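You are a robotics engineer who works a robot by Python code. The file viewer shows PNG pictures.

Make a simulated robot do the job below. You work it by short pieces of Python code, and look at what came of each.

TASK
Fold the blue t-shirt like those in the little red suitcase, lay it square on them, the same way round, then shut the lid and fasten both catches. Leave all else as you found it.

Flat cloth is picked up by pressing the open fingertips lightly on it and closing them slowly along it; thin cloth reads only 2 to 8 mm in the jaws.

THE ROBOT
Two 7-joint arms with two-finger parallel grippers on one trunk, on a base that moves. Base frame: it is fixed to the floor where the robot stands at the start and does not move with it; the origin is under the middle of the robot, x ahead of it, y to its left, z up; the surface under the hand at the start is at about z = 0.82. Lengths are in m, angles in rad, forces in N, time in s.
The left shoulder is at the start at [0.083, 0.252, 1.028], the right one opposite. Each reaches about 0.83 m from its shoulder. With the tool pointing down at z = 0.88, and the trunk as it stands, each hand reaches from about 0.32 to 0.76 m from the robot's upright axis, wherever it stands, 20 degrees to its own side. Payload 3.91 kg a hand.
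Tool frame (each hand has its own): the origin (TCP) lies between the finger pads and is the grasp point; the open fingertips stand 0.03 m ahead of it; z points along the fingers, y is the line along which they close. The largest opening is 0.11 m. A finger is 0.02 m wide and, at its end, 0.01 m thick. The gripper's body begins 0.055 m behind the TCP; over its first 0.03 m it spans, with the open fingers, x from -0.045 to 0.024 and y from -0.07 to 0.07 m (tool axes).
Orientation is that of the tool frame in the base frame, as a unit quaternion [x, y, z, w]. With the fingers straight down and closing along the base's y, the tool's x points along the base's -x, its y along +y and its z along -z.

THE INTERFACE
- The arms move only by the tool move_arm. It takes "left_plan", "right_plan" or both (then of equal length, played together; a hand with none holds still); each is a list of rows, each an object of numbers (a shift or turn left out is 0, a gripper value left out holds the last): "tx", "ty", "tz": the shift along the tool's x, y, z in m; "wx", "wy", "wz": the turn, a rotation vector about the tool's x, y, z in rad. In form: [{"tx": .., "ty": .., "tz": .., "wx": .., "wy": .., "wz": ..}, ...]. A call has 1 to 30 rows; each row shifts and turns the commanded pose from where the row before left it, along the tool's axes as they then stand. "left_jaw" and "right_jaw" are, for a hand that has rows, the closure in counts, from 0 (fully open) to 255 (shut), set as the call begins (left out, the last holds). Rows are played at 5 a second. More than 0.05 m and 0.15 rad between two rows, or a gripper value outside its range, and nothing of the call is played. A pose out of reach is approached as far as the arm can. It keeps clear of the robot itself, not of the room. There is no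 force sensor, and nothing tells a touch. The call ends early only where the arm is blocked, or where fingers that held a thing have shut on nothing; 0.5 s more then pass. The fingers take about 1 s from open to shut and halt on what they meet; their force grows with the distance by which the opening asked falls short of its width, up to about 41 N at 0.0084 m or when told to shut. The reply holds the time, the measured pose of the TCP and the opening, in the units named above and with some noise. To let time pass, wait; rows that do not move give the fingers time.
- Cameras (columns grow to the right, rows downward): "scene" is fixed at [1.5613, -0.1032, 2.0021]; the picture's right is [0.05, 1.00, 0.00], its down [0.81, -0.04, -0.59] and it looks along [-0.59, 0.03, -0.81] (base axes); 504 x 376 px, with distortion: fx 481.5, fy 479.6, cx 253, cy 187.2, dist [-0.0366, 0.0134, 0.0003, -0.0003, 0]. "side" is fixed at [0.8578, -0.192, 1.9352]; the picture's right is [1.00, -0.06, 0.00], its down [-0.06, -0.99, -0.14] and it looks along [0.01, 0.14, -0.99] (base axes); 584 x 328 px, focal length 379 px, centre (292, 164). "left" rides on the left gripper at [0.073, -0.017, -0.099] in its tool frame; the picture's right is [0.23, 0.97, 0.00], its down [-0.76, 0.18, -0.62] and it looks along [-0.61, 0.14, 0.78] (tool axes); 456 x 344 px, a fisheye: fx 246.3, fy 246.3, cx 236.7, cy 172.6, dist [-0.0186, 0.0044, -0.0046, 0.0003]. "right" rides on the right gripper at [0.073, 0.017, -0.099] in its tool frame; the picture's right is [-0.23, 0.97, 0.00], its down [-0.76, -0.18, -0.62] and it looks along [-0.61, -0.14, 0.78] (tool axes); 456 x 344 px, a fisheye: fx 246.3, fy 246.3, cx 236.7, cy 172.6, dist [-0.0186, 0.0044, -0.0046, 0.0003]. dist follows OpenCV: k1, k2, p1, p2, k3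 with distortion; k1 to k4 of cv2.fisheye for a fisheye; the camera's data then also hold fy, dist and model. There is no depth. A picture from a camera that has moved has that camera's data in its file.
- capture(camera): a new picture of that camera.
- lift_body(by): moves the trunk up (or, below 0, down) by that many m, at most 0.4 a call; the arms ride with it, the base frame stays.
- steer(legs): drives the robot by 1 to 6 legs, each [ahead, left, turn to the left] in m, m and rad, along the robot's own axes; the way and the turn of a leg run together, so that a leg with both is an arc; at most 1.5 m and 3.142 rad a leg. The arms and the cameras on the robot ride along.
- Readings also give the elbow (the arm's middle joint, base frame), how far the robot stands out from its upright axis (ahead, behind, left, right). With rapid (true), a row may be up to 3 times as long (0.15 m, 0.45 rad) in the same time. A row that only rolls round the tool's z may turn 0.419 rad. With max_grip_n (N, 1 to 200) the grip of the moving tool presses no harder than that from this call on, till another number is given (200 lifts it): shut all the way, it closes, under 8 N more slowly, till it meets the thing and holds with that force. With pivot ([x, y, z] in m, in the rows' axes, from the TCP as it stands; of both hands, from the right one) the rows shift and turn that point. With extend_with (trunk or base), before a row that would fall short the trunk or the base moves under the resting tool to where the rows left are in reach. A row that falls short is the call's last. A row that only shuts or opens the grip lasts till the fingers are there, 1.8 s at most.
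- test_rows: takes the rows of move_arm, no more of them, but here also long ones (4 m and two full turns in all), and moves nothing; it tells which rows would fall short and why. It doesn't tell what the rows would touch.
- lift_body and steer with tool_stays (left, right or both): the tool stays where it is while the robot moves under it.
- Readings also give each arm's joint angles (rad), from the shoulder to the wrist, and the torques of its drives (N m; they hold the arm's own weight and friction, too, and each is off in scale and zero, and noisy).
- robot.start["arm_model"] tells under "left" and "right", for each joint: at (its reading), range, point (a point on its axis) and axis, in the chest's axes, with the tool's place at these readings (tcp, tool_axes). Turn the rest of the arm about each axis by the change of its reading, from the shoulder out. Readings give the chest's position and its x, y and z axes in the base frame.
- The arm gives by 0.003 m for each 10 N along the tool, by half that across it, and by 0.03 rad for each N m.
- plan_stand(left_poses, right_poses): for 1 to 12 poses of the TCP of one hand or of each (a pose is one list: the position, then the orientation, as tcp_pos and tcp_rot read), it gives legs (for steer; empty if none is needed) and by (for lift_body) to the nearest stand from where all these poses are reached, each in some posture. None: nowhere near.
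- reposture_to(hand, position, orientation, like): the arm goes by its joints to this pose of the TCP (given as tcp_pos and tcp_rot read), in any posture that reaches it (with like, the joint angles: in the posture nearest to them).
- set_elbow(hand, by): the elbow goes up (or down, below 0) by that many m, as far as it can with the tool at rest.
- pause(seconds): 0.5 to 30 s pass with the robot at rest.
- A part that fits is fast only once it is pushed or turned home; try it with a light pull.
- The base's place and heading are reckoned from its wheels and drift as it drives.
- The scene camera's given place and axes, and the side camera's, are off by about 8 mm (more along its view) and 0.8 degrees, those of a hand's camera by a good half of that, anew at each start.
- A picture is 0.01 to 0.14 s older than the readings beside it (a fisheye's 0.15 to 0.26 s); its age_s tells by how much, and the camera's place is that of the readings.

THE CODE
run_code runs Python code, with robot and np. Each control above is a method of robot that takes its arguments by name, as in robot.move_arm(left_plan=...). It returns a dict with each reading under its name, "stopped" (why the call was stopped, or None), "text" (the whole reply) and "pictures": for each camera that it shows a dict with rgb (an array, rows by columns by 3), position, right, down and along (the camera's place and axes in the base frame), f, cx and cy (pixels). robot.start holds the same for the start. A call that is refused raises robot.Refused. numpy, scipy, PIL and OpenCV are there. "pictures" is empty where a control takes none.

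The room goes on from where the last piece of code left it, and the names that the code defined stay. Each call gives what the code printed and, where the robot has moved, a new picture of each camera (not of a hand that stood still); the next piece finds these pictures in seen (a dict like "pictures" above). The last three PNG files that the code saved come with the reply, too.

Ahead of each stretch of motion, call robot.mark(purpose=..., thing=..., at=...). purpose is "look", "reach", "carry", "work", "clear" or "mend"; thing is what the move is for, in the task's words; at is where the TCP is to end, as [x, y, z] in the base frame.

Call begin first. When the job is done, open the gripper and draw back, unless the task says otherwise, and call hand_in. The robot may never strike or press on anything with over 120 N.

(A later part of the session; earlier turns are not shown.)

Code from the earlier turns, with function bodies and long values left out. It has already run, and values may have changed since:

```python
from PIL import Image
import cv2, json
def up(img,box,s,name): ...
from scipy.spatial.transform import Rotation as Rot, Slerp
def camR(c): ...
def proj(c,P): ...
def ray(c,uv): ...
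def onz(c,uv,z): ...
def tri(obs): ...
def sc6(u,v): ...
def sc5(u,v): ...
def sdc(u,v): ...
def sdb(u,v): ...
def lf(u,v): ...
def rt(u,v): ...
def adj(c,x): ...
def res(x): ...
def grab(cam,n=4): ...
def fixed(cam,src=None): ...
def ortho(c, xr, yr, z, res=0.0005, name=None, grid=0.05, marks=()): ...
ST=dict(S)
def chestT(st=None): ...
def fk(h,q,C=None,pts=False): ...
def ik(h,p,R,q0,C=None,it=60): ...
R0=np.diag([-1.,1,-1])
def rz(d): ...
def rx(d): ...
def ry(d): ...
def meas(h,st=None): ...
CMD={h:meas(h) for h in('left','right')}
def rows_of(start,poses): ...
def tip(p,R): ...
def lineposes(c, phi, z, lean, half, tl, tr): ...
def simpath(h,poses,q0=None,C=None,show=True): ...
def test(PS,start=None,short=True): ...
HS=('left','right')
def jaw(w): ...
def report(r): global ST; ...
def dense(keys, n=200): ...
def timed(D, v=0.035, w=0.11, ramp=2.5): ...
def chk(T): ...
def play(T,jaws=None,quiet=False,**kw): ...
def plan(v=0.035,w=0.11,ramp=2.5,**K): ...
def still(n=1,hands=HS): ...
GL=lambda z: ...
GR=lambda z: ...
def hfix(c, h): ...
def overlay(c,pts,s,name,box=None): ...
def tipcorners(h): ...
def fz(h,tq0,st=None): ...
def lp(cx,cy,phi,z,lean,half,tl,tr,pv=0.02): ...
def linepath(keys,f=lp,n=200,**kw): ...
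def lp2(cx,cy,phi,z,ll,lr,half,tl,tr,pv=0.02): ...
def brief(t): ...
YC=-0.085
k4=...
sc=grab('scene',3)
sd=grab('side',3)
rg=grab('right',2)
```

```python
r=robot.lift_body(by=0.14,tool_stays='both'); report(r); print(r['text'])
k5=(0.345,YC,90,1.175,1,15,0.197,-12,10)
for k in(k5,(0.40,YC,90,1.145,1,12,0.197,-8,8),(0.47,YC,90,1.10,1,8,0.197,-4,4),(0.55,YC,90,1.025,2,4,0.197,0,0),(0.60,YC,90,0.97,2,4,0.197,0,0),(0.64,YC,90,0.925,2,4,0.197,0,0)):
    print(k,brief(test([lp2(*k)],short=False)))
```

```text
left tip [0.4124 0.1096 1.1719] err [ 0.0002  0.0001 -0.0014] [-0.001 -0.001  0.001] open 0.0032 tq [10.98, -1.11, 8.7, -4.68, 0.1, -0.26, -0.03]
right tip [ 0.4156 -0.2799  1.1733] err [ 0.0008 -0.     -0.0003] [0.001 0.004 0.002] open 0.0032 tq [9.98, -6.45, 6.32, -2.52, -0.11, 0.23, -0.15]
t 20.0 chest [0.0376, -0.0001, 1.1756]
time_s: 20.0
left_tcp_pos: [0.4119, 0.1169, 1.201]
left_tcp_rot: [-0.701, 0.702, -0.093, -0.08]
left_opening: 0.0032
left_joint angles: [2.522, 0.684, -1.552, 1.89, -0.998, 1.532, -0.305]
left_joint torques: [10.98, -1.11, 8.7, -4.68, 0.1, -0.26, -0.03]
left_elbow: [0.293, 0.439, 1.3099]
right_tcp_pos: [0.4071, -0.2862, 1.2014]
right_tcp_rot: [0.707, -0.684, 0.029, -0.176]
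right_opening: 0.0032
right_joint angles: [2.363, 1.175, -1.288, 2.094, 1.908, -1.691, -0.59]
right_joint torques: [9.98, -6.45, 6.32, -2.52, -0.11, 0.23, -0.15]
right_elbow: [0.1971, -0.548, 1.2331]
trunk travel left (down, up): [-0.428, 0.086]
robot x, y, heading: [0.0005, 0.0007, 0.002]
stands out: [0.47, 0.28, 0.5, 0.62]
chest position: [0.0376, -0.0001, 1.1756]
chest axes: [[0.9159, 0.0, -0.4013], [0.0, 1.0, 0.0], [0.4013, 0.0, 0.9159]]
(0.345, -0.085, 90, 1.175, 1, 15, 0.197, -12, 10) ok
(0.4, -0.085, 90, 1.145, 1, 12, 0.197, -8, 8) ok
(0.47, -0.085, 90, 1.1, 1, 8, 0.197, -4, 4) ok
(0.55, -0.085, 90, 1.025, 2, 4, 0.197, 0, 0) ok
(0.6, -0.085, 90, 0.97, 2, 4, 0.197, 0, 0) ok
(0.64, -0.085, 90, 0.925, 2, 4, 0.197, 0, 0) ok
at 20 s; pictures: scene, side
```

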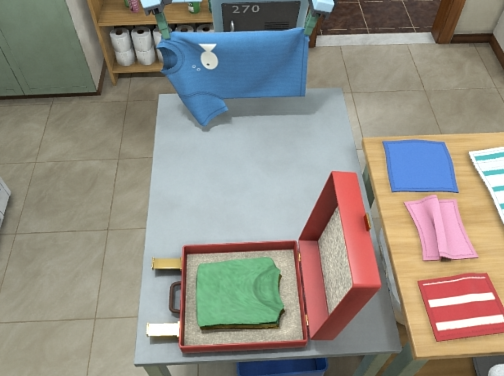

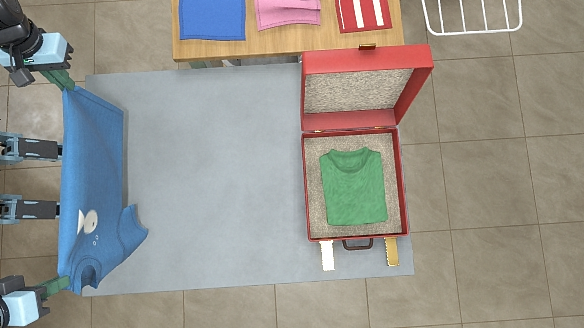

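```python
k5=(0.340,YC,90,1.181,1,15,0.197,-12,10)
k7=(0.535,YC,90,1.03,1,3,0.197,0,0)
A=linepath([k4,k5],f=lp2,v=0.022,ramp=2)
B=linepath([k5,(0.385,YC,90,1.150,1,12,0.197,-9,8),(0.45,YC,90,1.112,1,8,0.197,-5,4),k7],f=lp2,v=0.024,ramp=2)
T={h:A[h]+B[h] for h in HS}
c=chk(T); print(len(T['left']),c)
if 'every row' in c:
    r=play(T)
    sc=grab('scene',2); sd=grab('side',2)
    up(sc['rgb'],(130,20,350,170),5,'a.png'); up(sd['rgb'],(60,60,240,310),4,'b.png')
```

```text
19 every row is in reach
left tip [0.535  0.1121 1.0197] err [-0.0002  0.0002 -0.0003] [-0.004  0.002 -0.003] open 0.0034 tq [13.86, 1.45, 9.02, -2.46, -0.11, -0.15, 0.0]
right tip [ 0.5357 -0.2818  1.0201] err [0.0001 0.0002 0.0001] [0.001 0.    0.   ] open 0.0032 tq [15.09, -3.46, 8.01, 0.02, -0.07, -0.08, -0.15]
t 24.9 chest [0.0379, -0.0002, 1.1748]
at 26 s; pictures: scene, right, left, side, a.png, b.png
```

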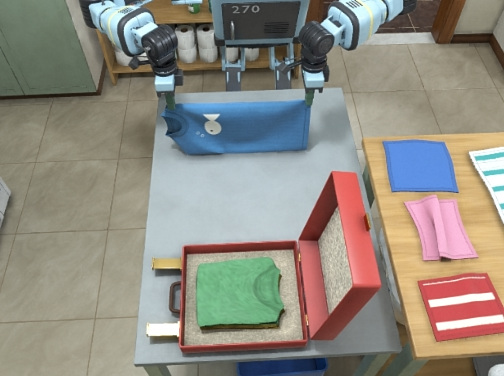

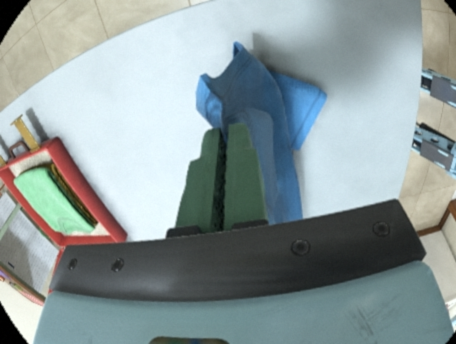

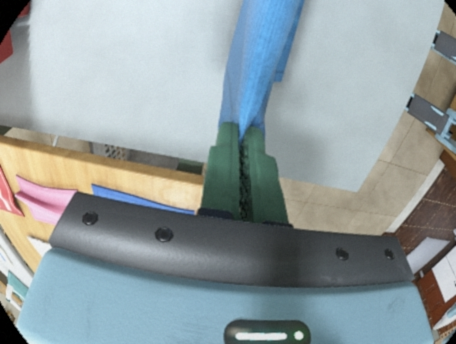

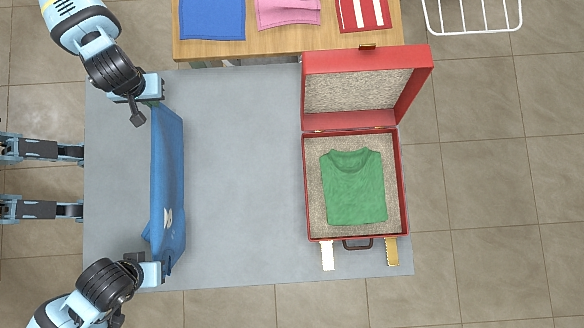

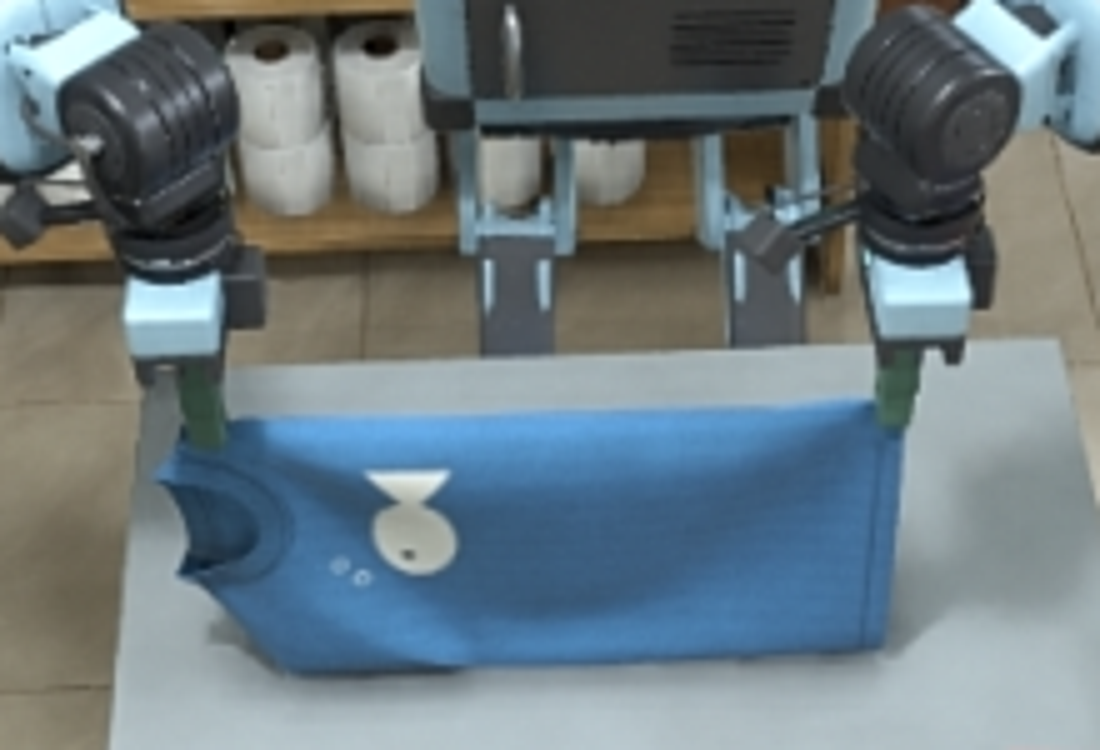

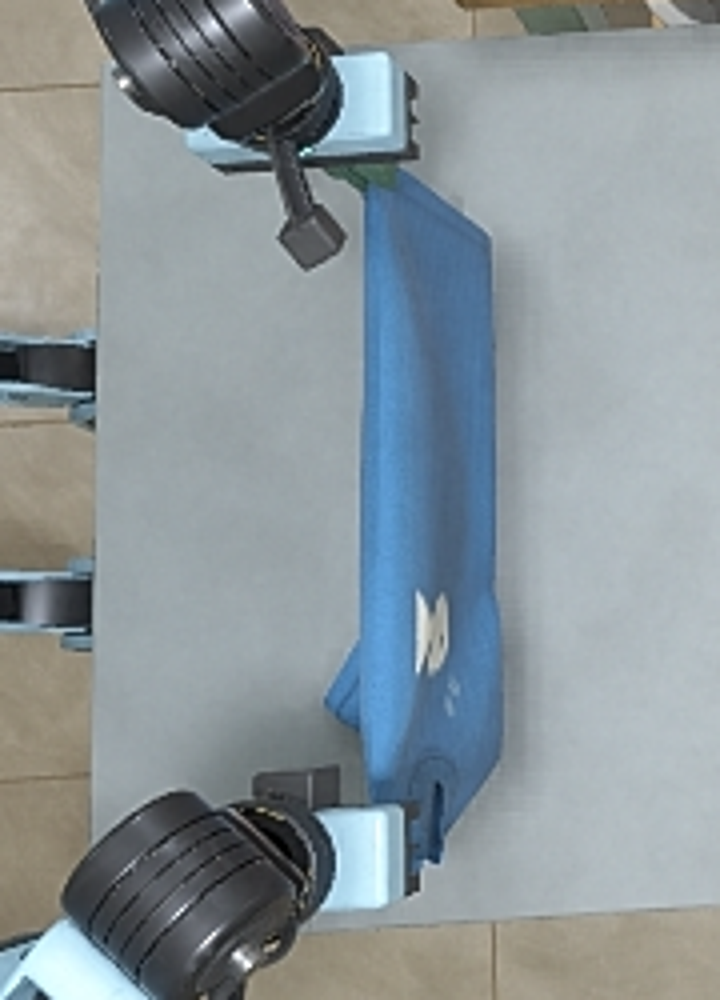

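```python
rg=hfix(grab('right',2),'right'); lg=hfix(grab('left',2),'left')
ortho(rg,(0.3,0.7),(-0.4,0.0),0.822,0.0005,'a.png'); ortho(lg,(0.3,0.7),(-0.1,0.3),0.822,0.0005,'b.png')
print(onz(sd,[(60+324/4,60+703/4),(60+492/4,60+240/4),(60+495/4,60+550/4)],0.822))
print(tri([(sc,(130+885/5,20+648/5)),(sd,(60+492/4,60+240/4))]))
```

```text
[[ 0.4248 -0.2145  0.822 ]
 [ 0.5525  0.1223  0.822 ]
 [ 0.5503 -0.1116  0.822 ]]
(array([0.5544, 0.1211, 0.8295]), [array([-0.2,  0.1]), array([-0.1, -0.3])])
at 26 s; pictures: a.png, b.png
```

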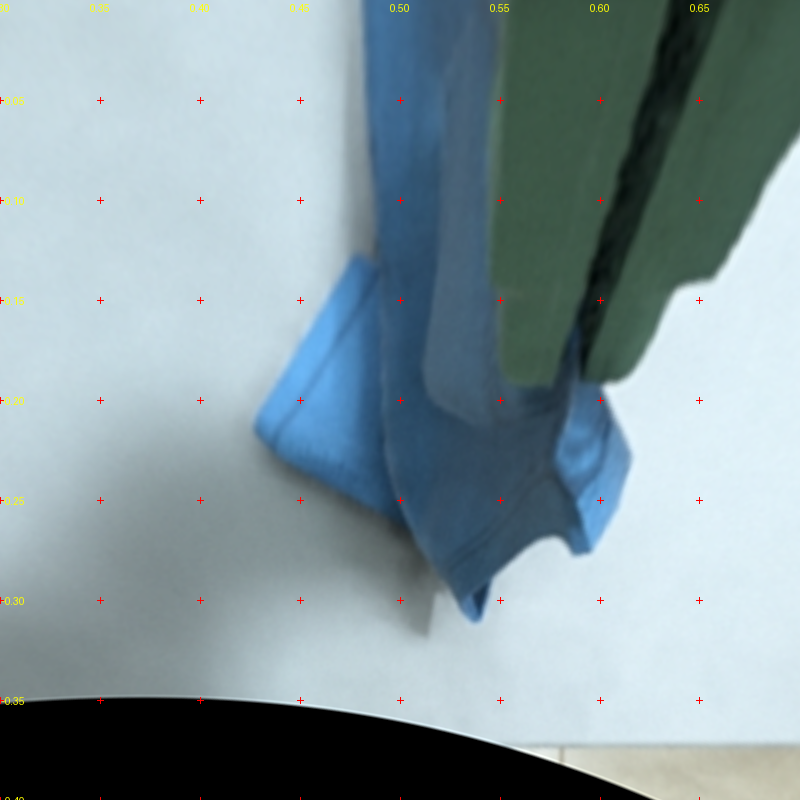

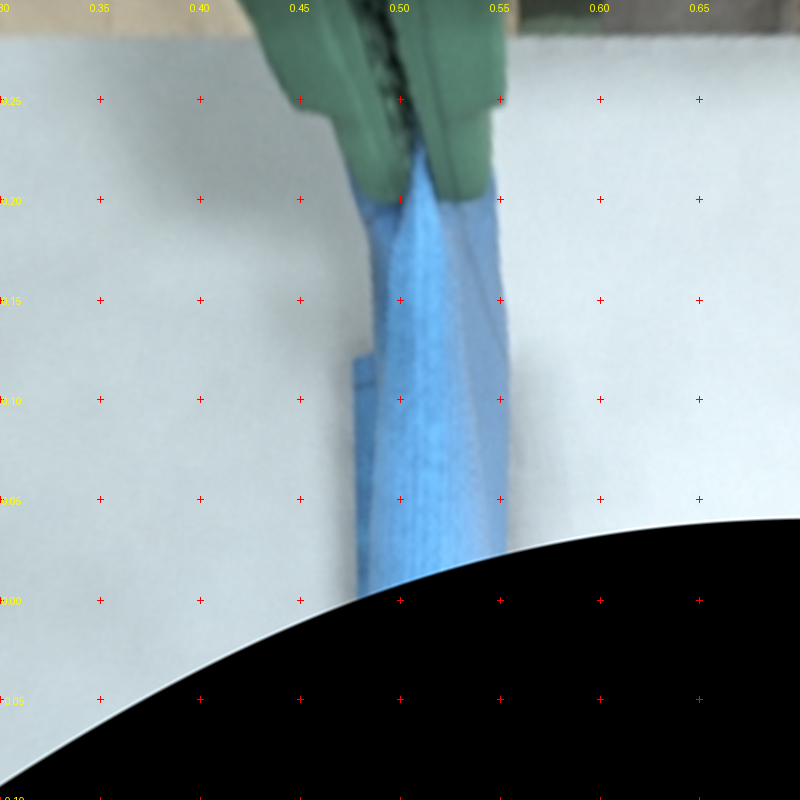

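```python
overlay(lg,[(0.477,0.123,0.822),(0.505,0.123,0.822),(0.554,0.121,0.83),(0.554,0.0,0.83),(0.505,0.0,0.822)],6,'a.png',box=(170,0,330,170))
overlay(rg,[],6,'b.png',box=(170,20,350,230))
```

```text
at 26 s; pictures: a.png, b.png
```

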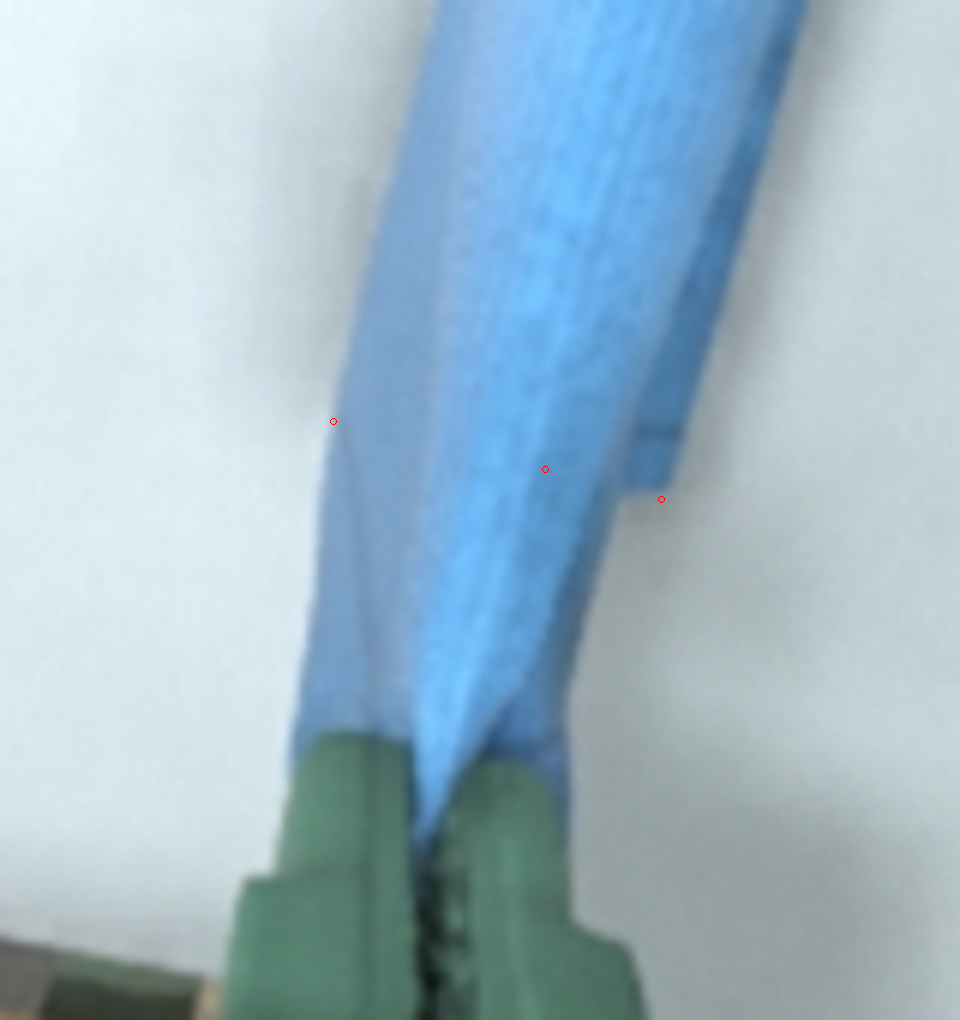

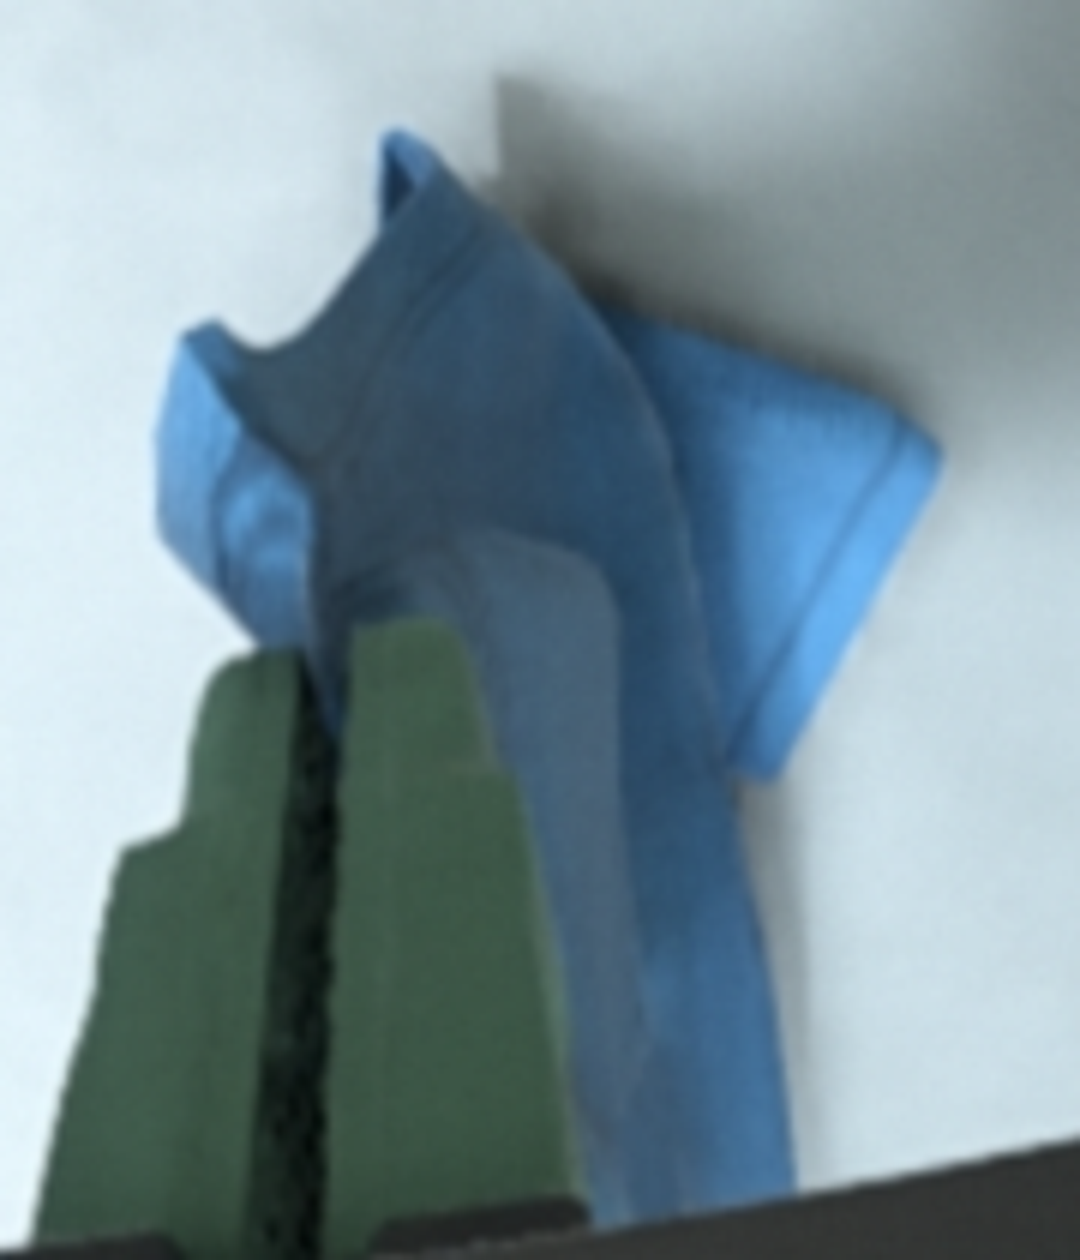

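```python
r=robot.lift_body(by=-0.20,tool_stays='both'); report(r)
for le in(6,9,12,15):
    k9=(0.752,YC,90,0.842,le,le,0.197,0,0)
    T=linepath([k7,(0.61,YC,90,0.975,3,3,0.197,0,0),(0.69,YC,90,0.905,le*.6,le*.6,0.197,0,0),k9],f=lp2,v=0.022,ramp=2.5)
    c=chk(T); print(le,len(T['left']),c[:200])
    if 'every row' in c:
        r=play(T); break
sc=grab('scene',2); sd=grab('side',2)
up(sc['rgb'],(130,70,350,230),5,'a.png'); ortho(sd,(0.35,0.85),(-0.4,0.2),0.822,0.0005,'b.png')
```

```text
left tip [0.5355 0.1127 1.0202] err [0.0002 0.0007 0.0002] [-0.001 -0.001 -0.   ] open 0.0034 tq [12.29, 0.52, 7.79, -3.44, -0.01, -0.12, -0.02]
right tip [ 0.5358 -0.282   1.0211] err [0.0003 0.     0.0011] [ 0.001  0.003 -0.003] open 0.0032 tq [14.1, -4.74, 6.9, -0.84, -0.07, 0.05, -0.08]
t 29.3 chest [0.0779, 0.0001, 0.9839]
6 16 left hand would fall short: row 14, 15 (row 14: the arm is stretched; short by 0.011 m and 0.0 rad; no clear posture reaches the last pose from here; it does with the base 0.1 m ahead and 0.0 to the l
9 16 every row is in reach
left tip [0.7512 0.1128 0.832 ] err [-0.0024  0.0007 -0.0002] [ 0.003 -0.002  0.002] open 0.0032 tq [16.71, 1.08, 2.28, -3.0, -0.08, -0.22, 0.02]
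right tip [ 0.7533 -0.2818  0.833 ] err [-0.0003  0.0001  0.0008] [ 0.003 -0.001 -0.003] open 0.0032 tq [21.58, -2.18, 4.53, 0.9, -0.1, 0.15, -0.14]
t 33.3 chest [0.0783, -0.0, 0.9821]
at 33 s; pictures: scene, right, left, side, a.png, b.png
```

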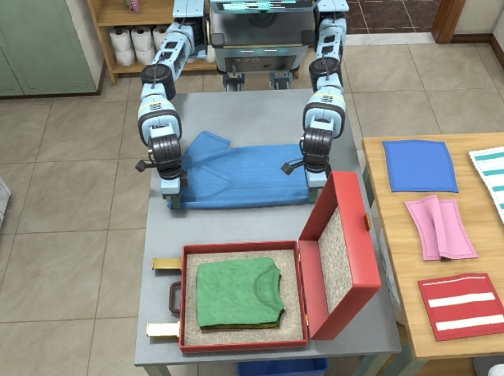

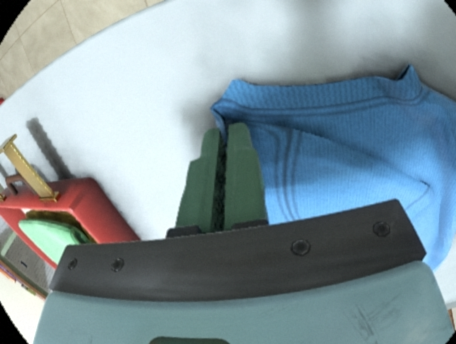

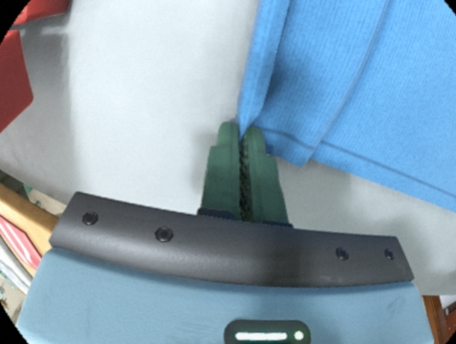

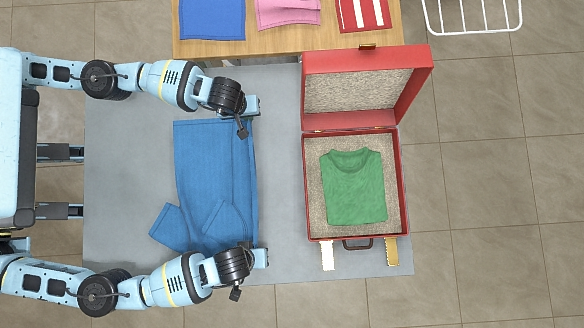

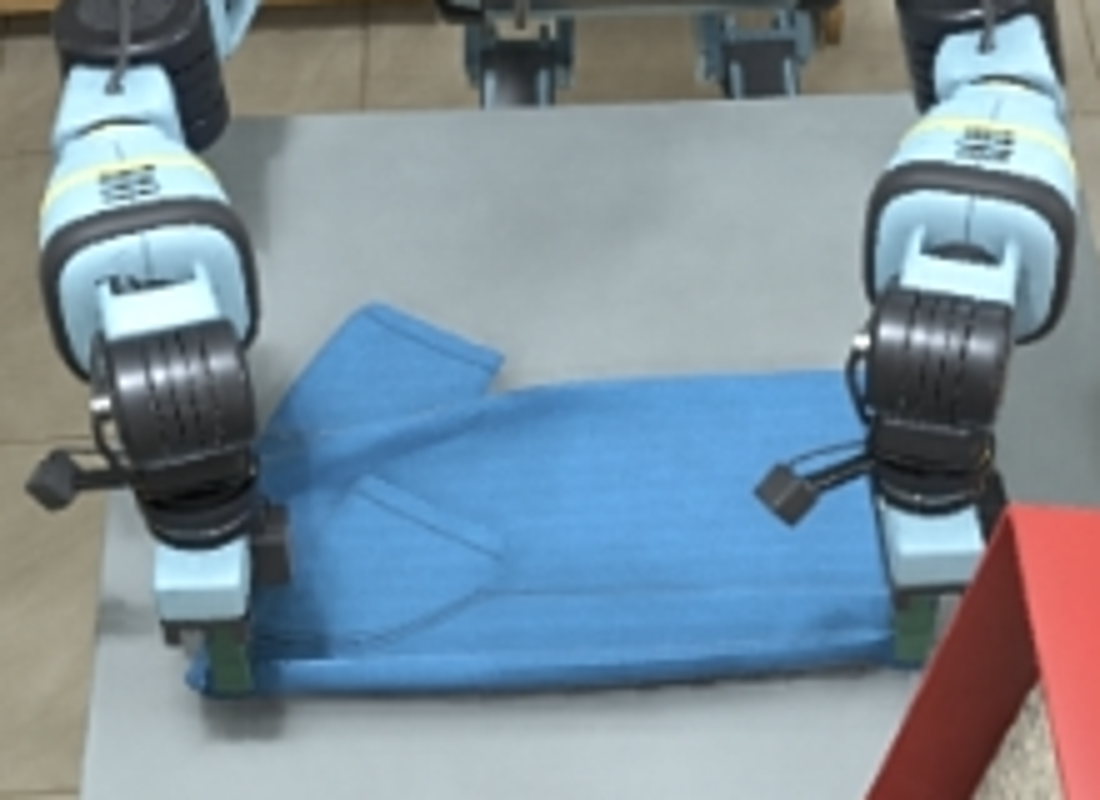

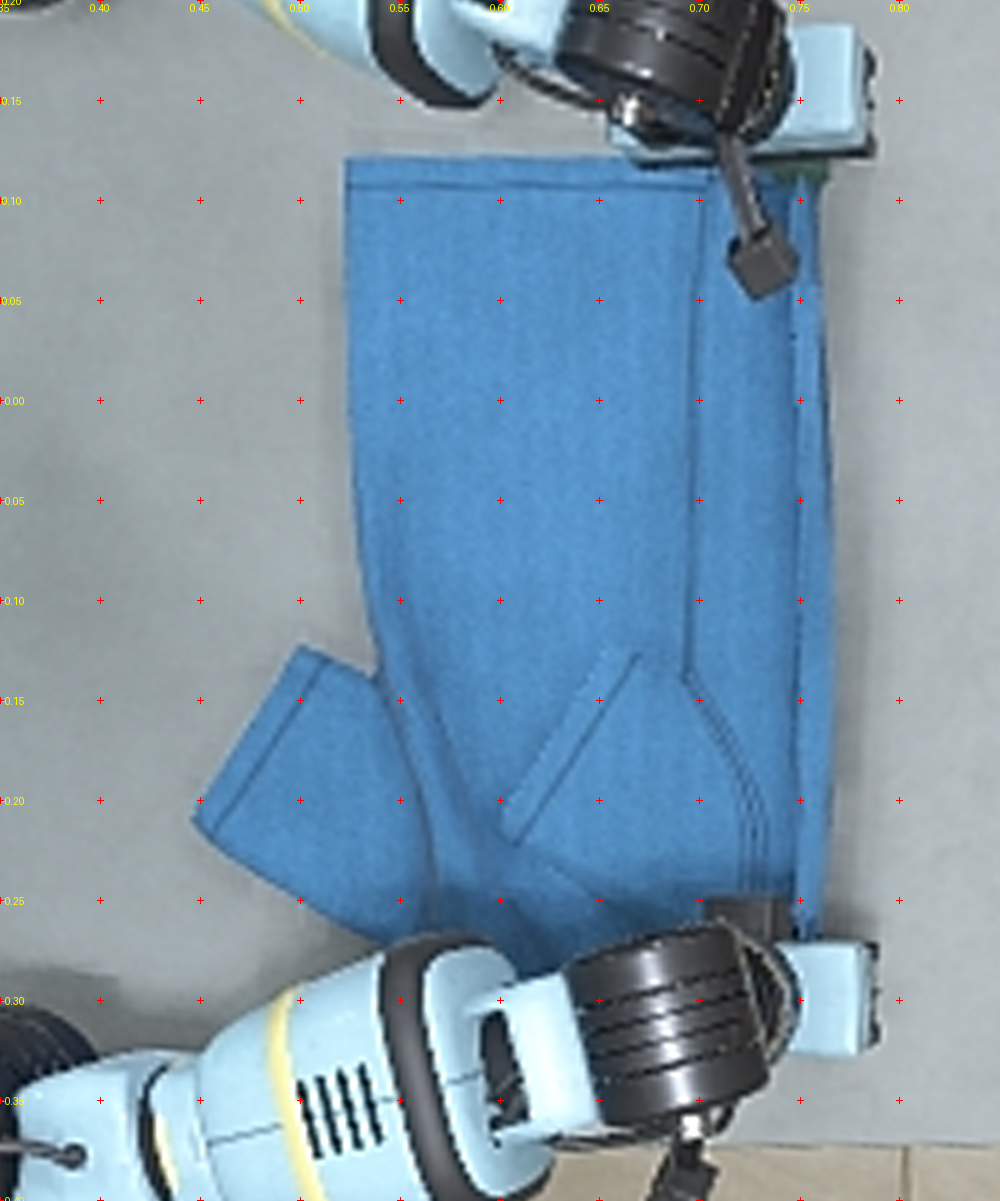

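```python
RV=rz(90)@R0
def off(h,d,R=None): return (CMD[h][0]+np.array(d),CMD[h][1] if R is None else R)
T=plan(v=0.03,left=[off('left',(-0.002,0,0.045)),tip([0.66,0.11,0.905],RV),tip([0.535,0.108,0.87],RV)],
       right=[off('right',(-0.002,0,0.045)),tip([0.64,-0.25,0.905],RV),tip([0.475,-0.19,0.87],RV)])
T={h:[CMD[h]]*3+T[h] for h in HS}
c=chk(T); print(len(T['left']),c[:300])
if 'every row' in c:
    robot.mark(purpose='reach',thing='blue t-shirt',at=[0.535,0.108,0.85])
    r=play(T,{'left':jaw(0.036),'right':jaw(0.036)})
    sc=grab('scene',3); sd=grab('side',3)
    ortho(sc,(0.35,0.85),(-0.4,0.2),0.823,0.0005,'a.png'); ortho(sd,(0.35,0.85),(-0.4,0.2),0.823,0.0005,'b.png')
```

```text
17 left hand would fall short: row 4, 6 (row 4: the arm is stretched; short by 0.007 m and 0.0 rad; another posture of the arm reaches the last pose; with extend_with the robot looks for a place from which the rows are in reach)
at 33 s; pictures: scene, side
```

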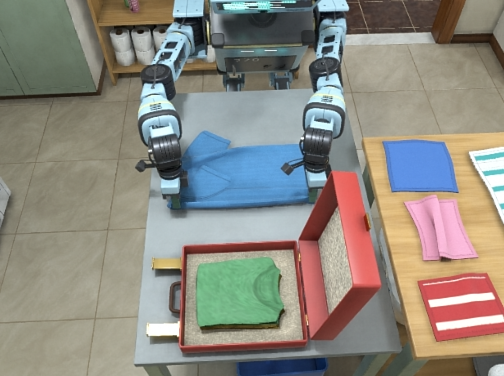

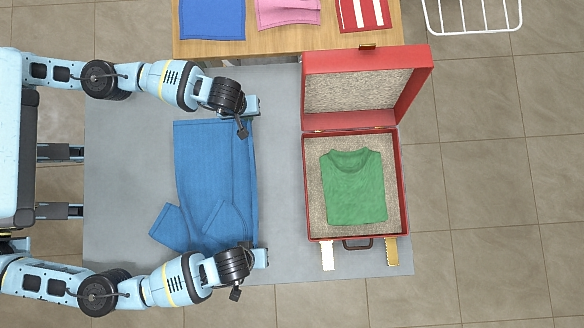

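```python
RF=lambda a: rz(90)@rx(-a)@R0
T=plan(v=0.03,left=[tip([0.752,0.112,0.875],RF(17)),tip([0.66,0.11,0.905],RF(8)),tip([0.535,0.108,0.87],RV)],
       right=[tip([0.753,-0.282,0.875],RF(15)),tip([0.64,-0.25,0.905],RF(8)),tip([0.475,-0.19,0.87],RV)])
T={h:[CMD[h]]*3+T[h] for h in HS}
c=chk(T); print(len(T['left']),c[:300])
if 'every row' in c:
    robot.mark(purpose='reach',thing='blue t-shirt',at=[0.535,0.108,0.85])
    r=play(T,{'left':jaw(0.036),'right':jaw(0.036)})
    sc=grab('scene',3); sd=grab('side',3)
    ortho(sc,(0.35,0.85),(-0.4,0.2),0.823,0.0005,'a.png'); ortho(sd,(0.35,0.85),(-0.4,0.2),0.823,0.0005,'b.png')
```

```text
17 every row is in reach
left tip [0.535  0.109  0.8692] err [-0.0002  0.001  -0.0008] [ 0.001 -0.007  0.003] open 0.0352 tq [12.76, 0.68, 9.23, -3.28, 0.05, -0.08, -0.18]
right tip [ 0.475  -0.1896  0.8702] err [-0.0001  0.0004  0.0002] [ 0.001 -0.004 -0.003] open 0.0352 tq [13.56, -3.79, 7.52, -1.35, -0.02, -0.01, -0.1]
t 37.7 chest [0.0782, 0.0001, 0.9829]
at 38 s; pictures: scene, right, left, side, a.png, b.png
```

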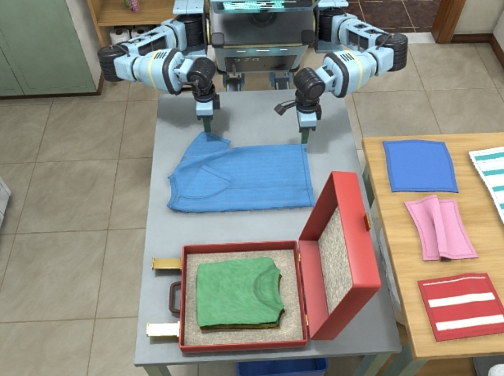

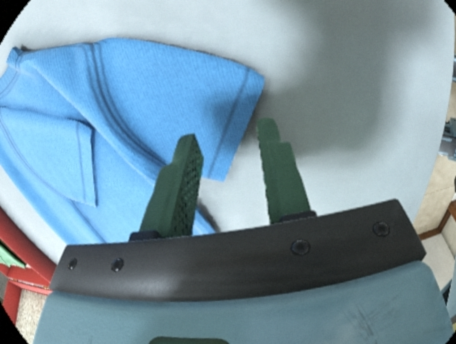

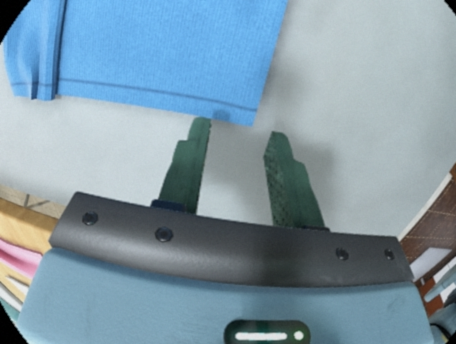

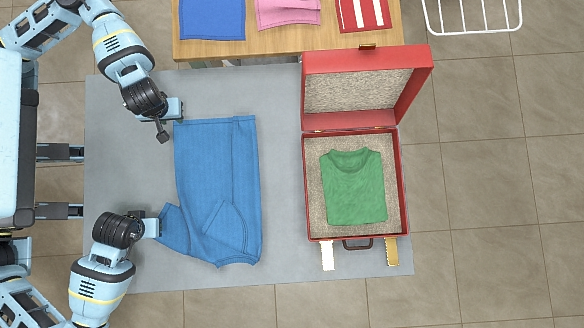

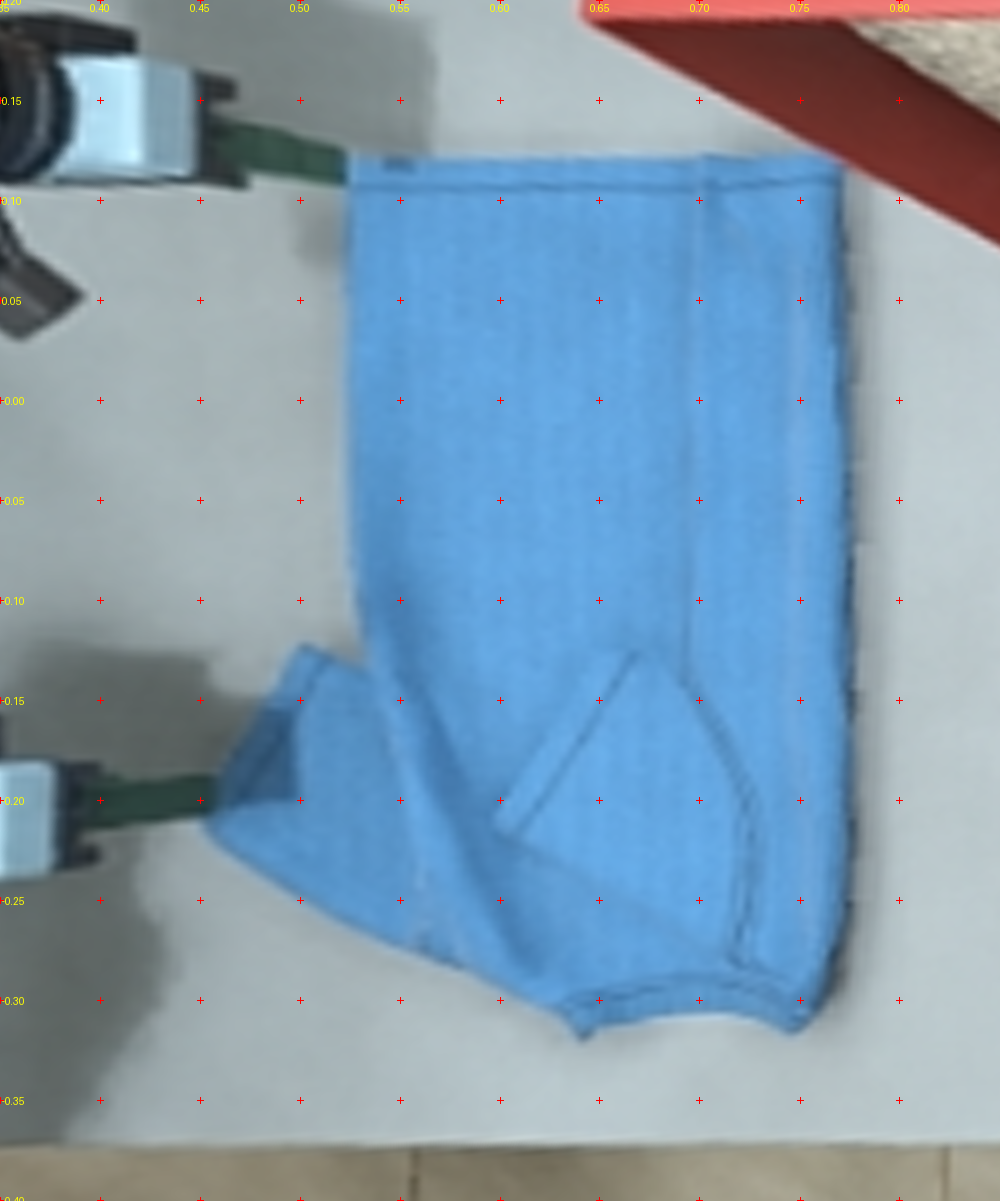

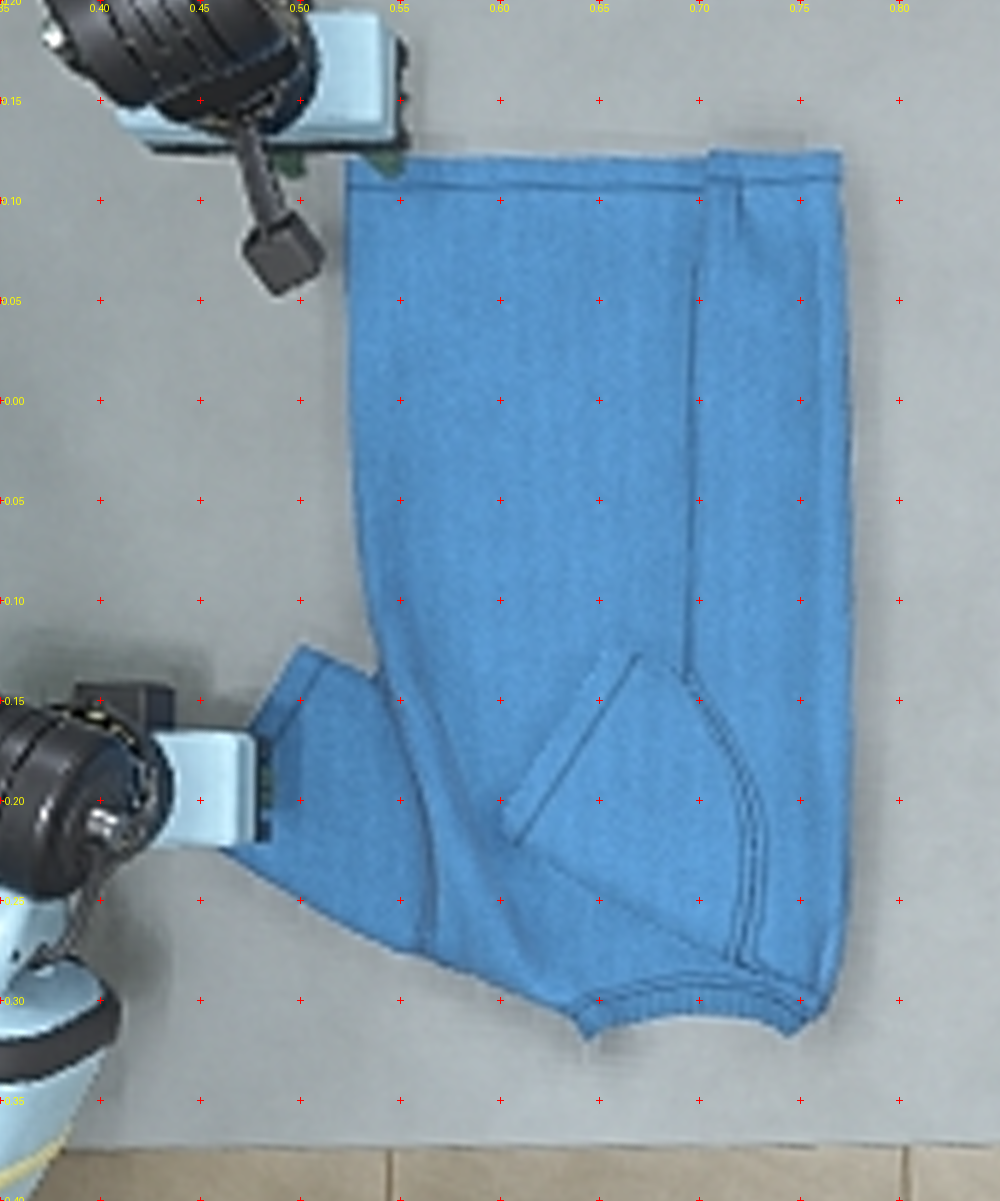

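```python
TQ={h:ST[h+'_joint torques'] for h in HS}
G2L=lambda z: tip([0.5485,0.106,z],RV); G2R=lambda z: tip([0.483,-0.198,z],RV)
r=play(plan(v=0.014,ramp=2,left=[G2L(0.838),G2L(0.8175)],right=[G2R(0.838),G2R(0.818)]))
for h in HS: print(h,fz(h,TQ[h]))
```

```text
left tip [0.5487 0.1061 0.82  ] err [0.     0.0001 0.0025] [ 0.001 -0.007  0.003] open 0.0352 tq [11.31, -0.7, 7.39, -2.18, 0.11, -0.19, -0.07]
right tip [ 0.4828 -0.1979  0.8203] err [-0.0004  0.      0.0023] [ 0.003 -0.006 -0.003] open 0.0352 tq [11.83, -3.48, 6.11, -0.44, 0.02, 0.04, -0.16]
t 39.2 chest [0.0771, 0.0002, 0.9843]
left [1.4167 1.3279 4.0979]
right [1.6809 0.5409 3.771 ]
at 39 s; pictures: scene, right, left, side
```

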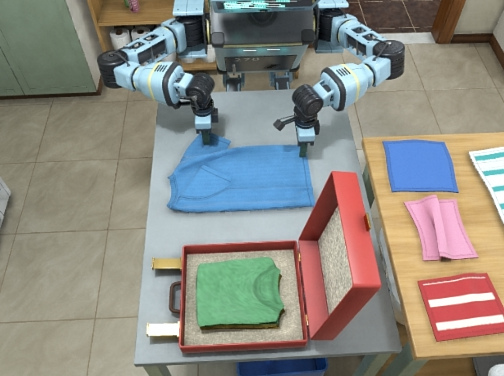

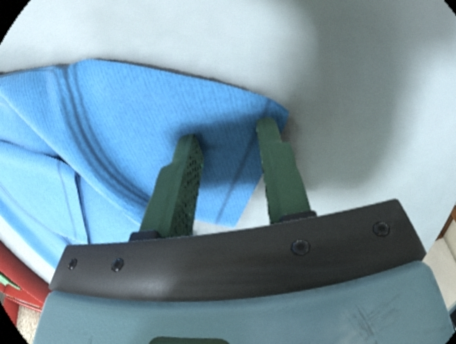

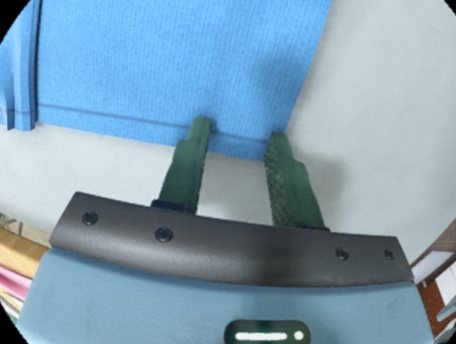

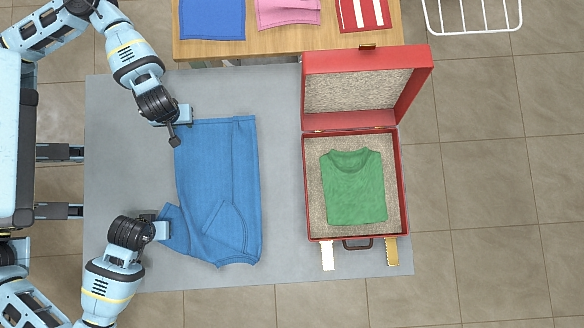

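```python
r=play(still(4),{'left':255,'right':255},max_grip_n=7.5)
rg=hfix(grab('right',2),'right'); lg=hfix(grab('left',2),'left'); sd=grab('side',3)
Image.fromarray(np.hstack([cv2.resize(g['rgb'][40:260,80:380],None,fx=3,fy=3,interpolation=cv2.INTER_CUBIC) for g in(rg,lg)])).save('a.png')
ortho(sd,(0.35,0.85),(-0.4,0.2),0.823,0.0005,'b.png')
```

```text
left tip [0.5485 0.1059 0.8201] err [-0.0002 -0.0001  0.0026] [ 0.001 -0.007  0.003] open 0.0032 tq [11.86, 0.16, 6.61, -1.78, -0.01, 0.17, -0.07]
right tip [ 0.4829 -0.198   0.8204] err [-0.0002  0.      0.0024] [ 0.001 -0.004  0.   ] open 0.0034 tq [12.12, -2.76, 5.88, 0.01, -0.03, 0.0, -0.11]
t 42.6 chest [0.0772, 0.0, 0.9841]
at 43 s; pictures: scene, right, left, side, a.png, b.png
```

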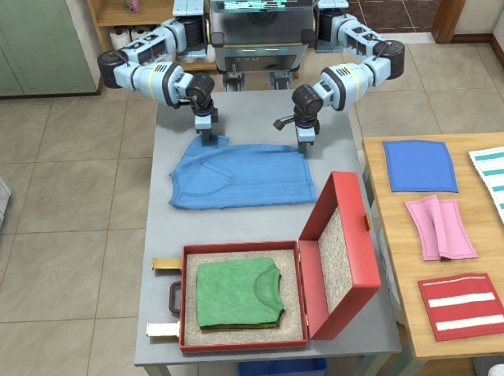

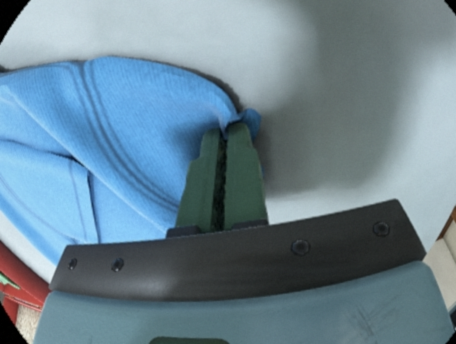

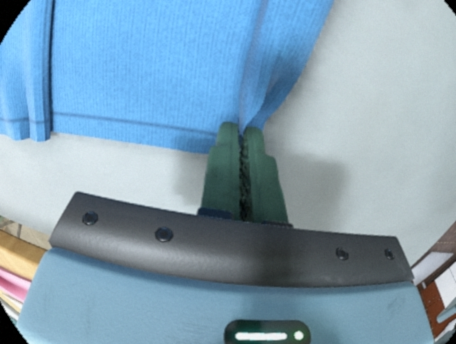

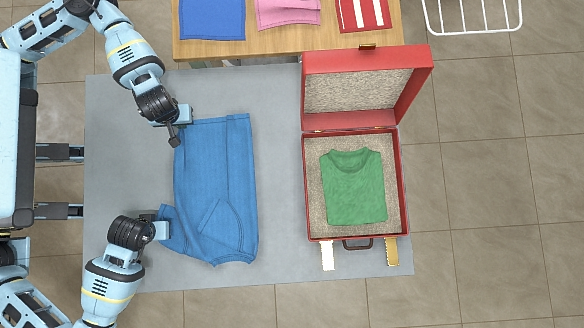

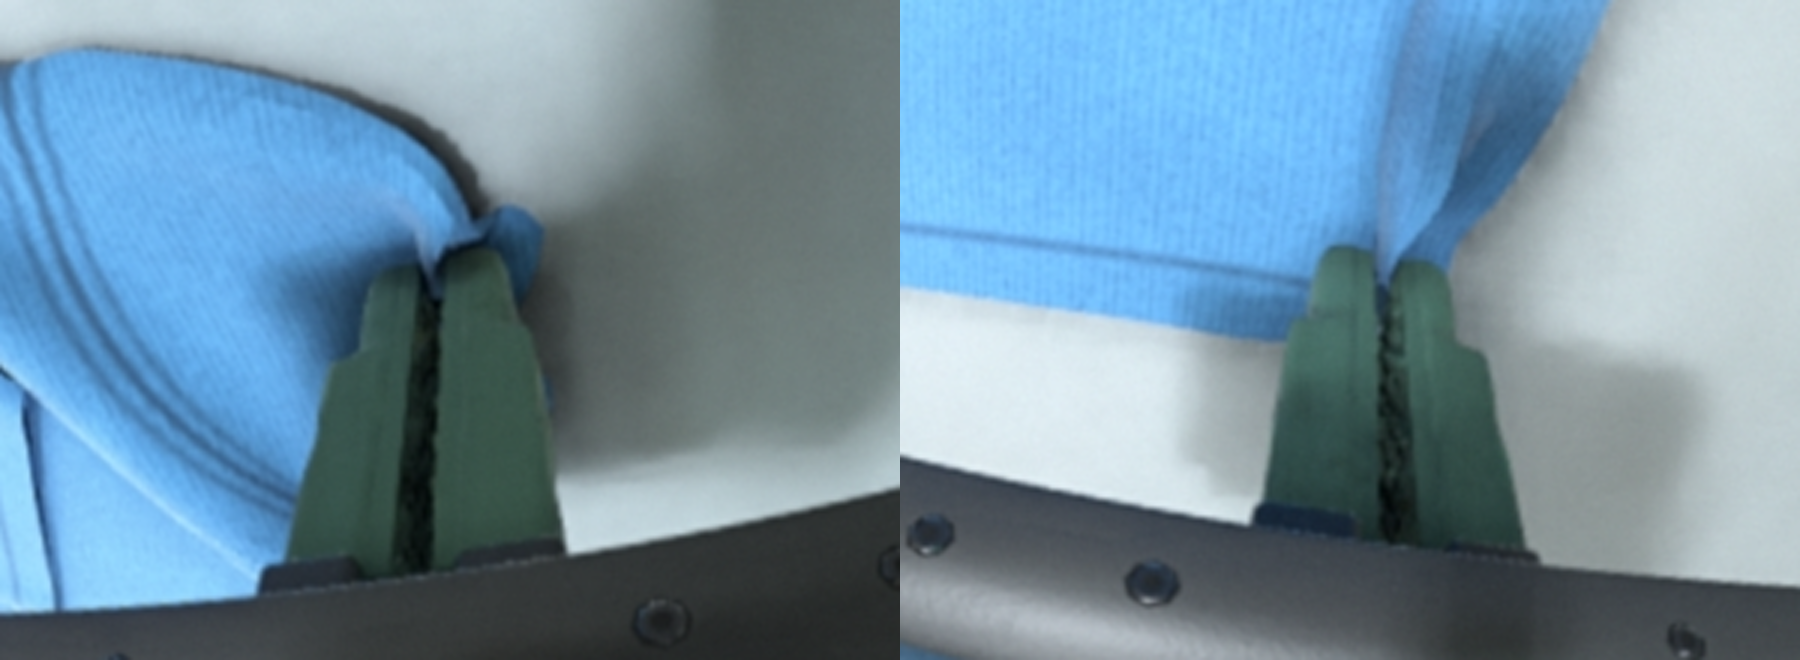

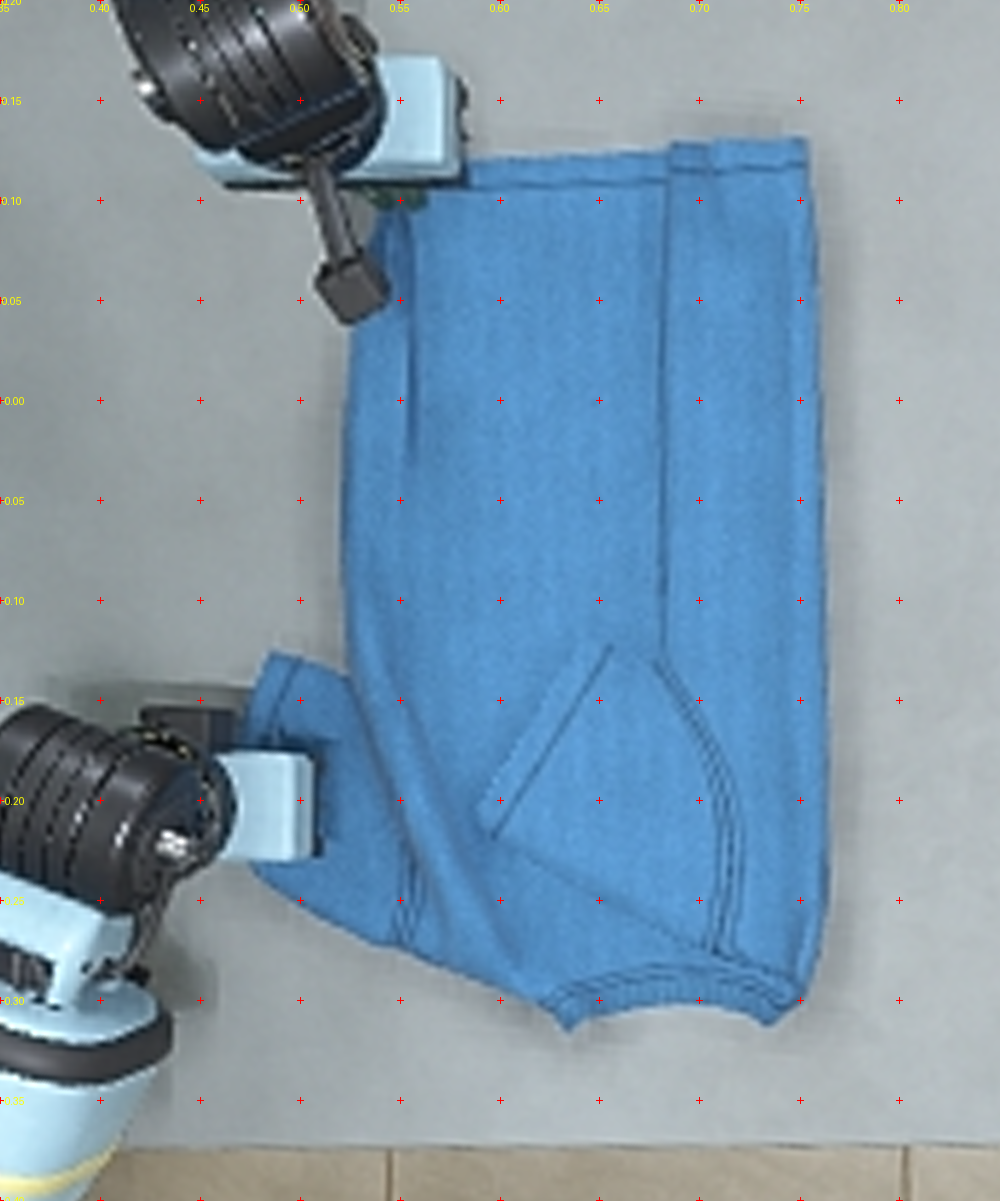

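```python
T=plan(v=0.016,w=0.06,ramp=2,
  left=[tip([0.553,0.106,0.838],RF(0)),tip([0.578,0.107,0.853],RF(-8)),tip([0.602,0.108,0.848],RF(-16)),tip([0.612,0.108,0.836],RF(-20))],
  right=[tip([0.515,-0.198,0.885],RF(0)),tip([0.597,-0.197,0.925],RF(0)),tip([0.675,-0.195,0.89],RF(0)),tip([0.708,-0.194,0.840],RF(0))])
c=chk(T); print(len(T['left']),c[:300])
if 'every row' in c:
    robot.mark(purpose='work',thing='blue t-shirt',at=[0.708,-0.194,0.87])
    r=play(T,{'left':255,'right':255},max_grip_n=30)
    sc=grab('scene',3); sd=grab('side',3)
    ortho(sc,(0.45,0.85),(-0.4,0.2),0.825,0.0005,'a.png'); ortho(sd,(0.45,0.85),(-0.4,0.2),0.825,0.0005,'b.png')
```

```text
22 every row is in reach
left tip [0.6122 0.1085 0.8357] err [ 0.0001  0.0005 -0.0003] [ 0.    -0.002  0.001] open 0.0028 tq [16.06, 0.95, 6.24, -1.87, 0.09, 0.31, -0.07]
right tip [ 0.7081 -0.1943  0.8398] err [ 0.0001 -0.0003 -0.0002] [-0.001 -0.001  0.   ] open 0.0028 tq [20.95, -1.76, 4.99, 0.36, -0.17, 0.1, -0.05]
t 47.4 chest [0.0784, -0.0001, 0.9816]
at 47 s; pictures: scene, right, left, side, a.png, b.png
```

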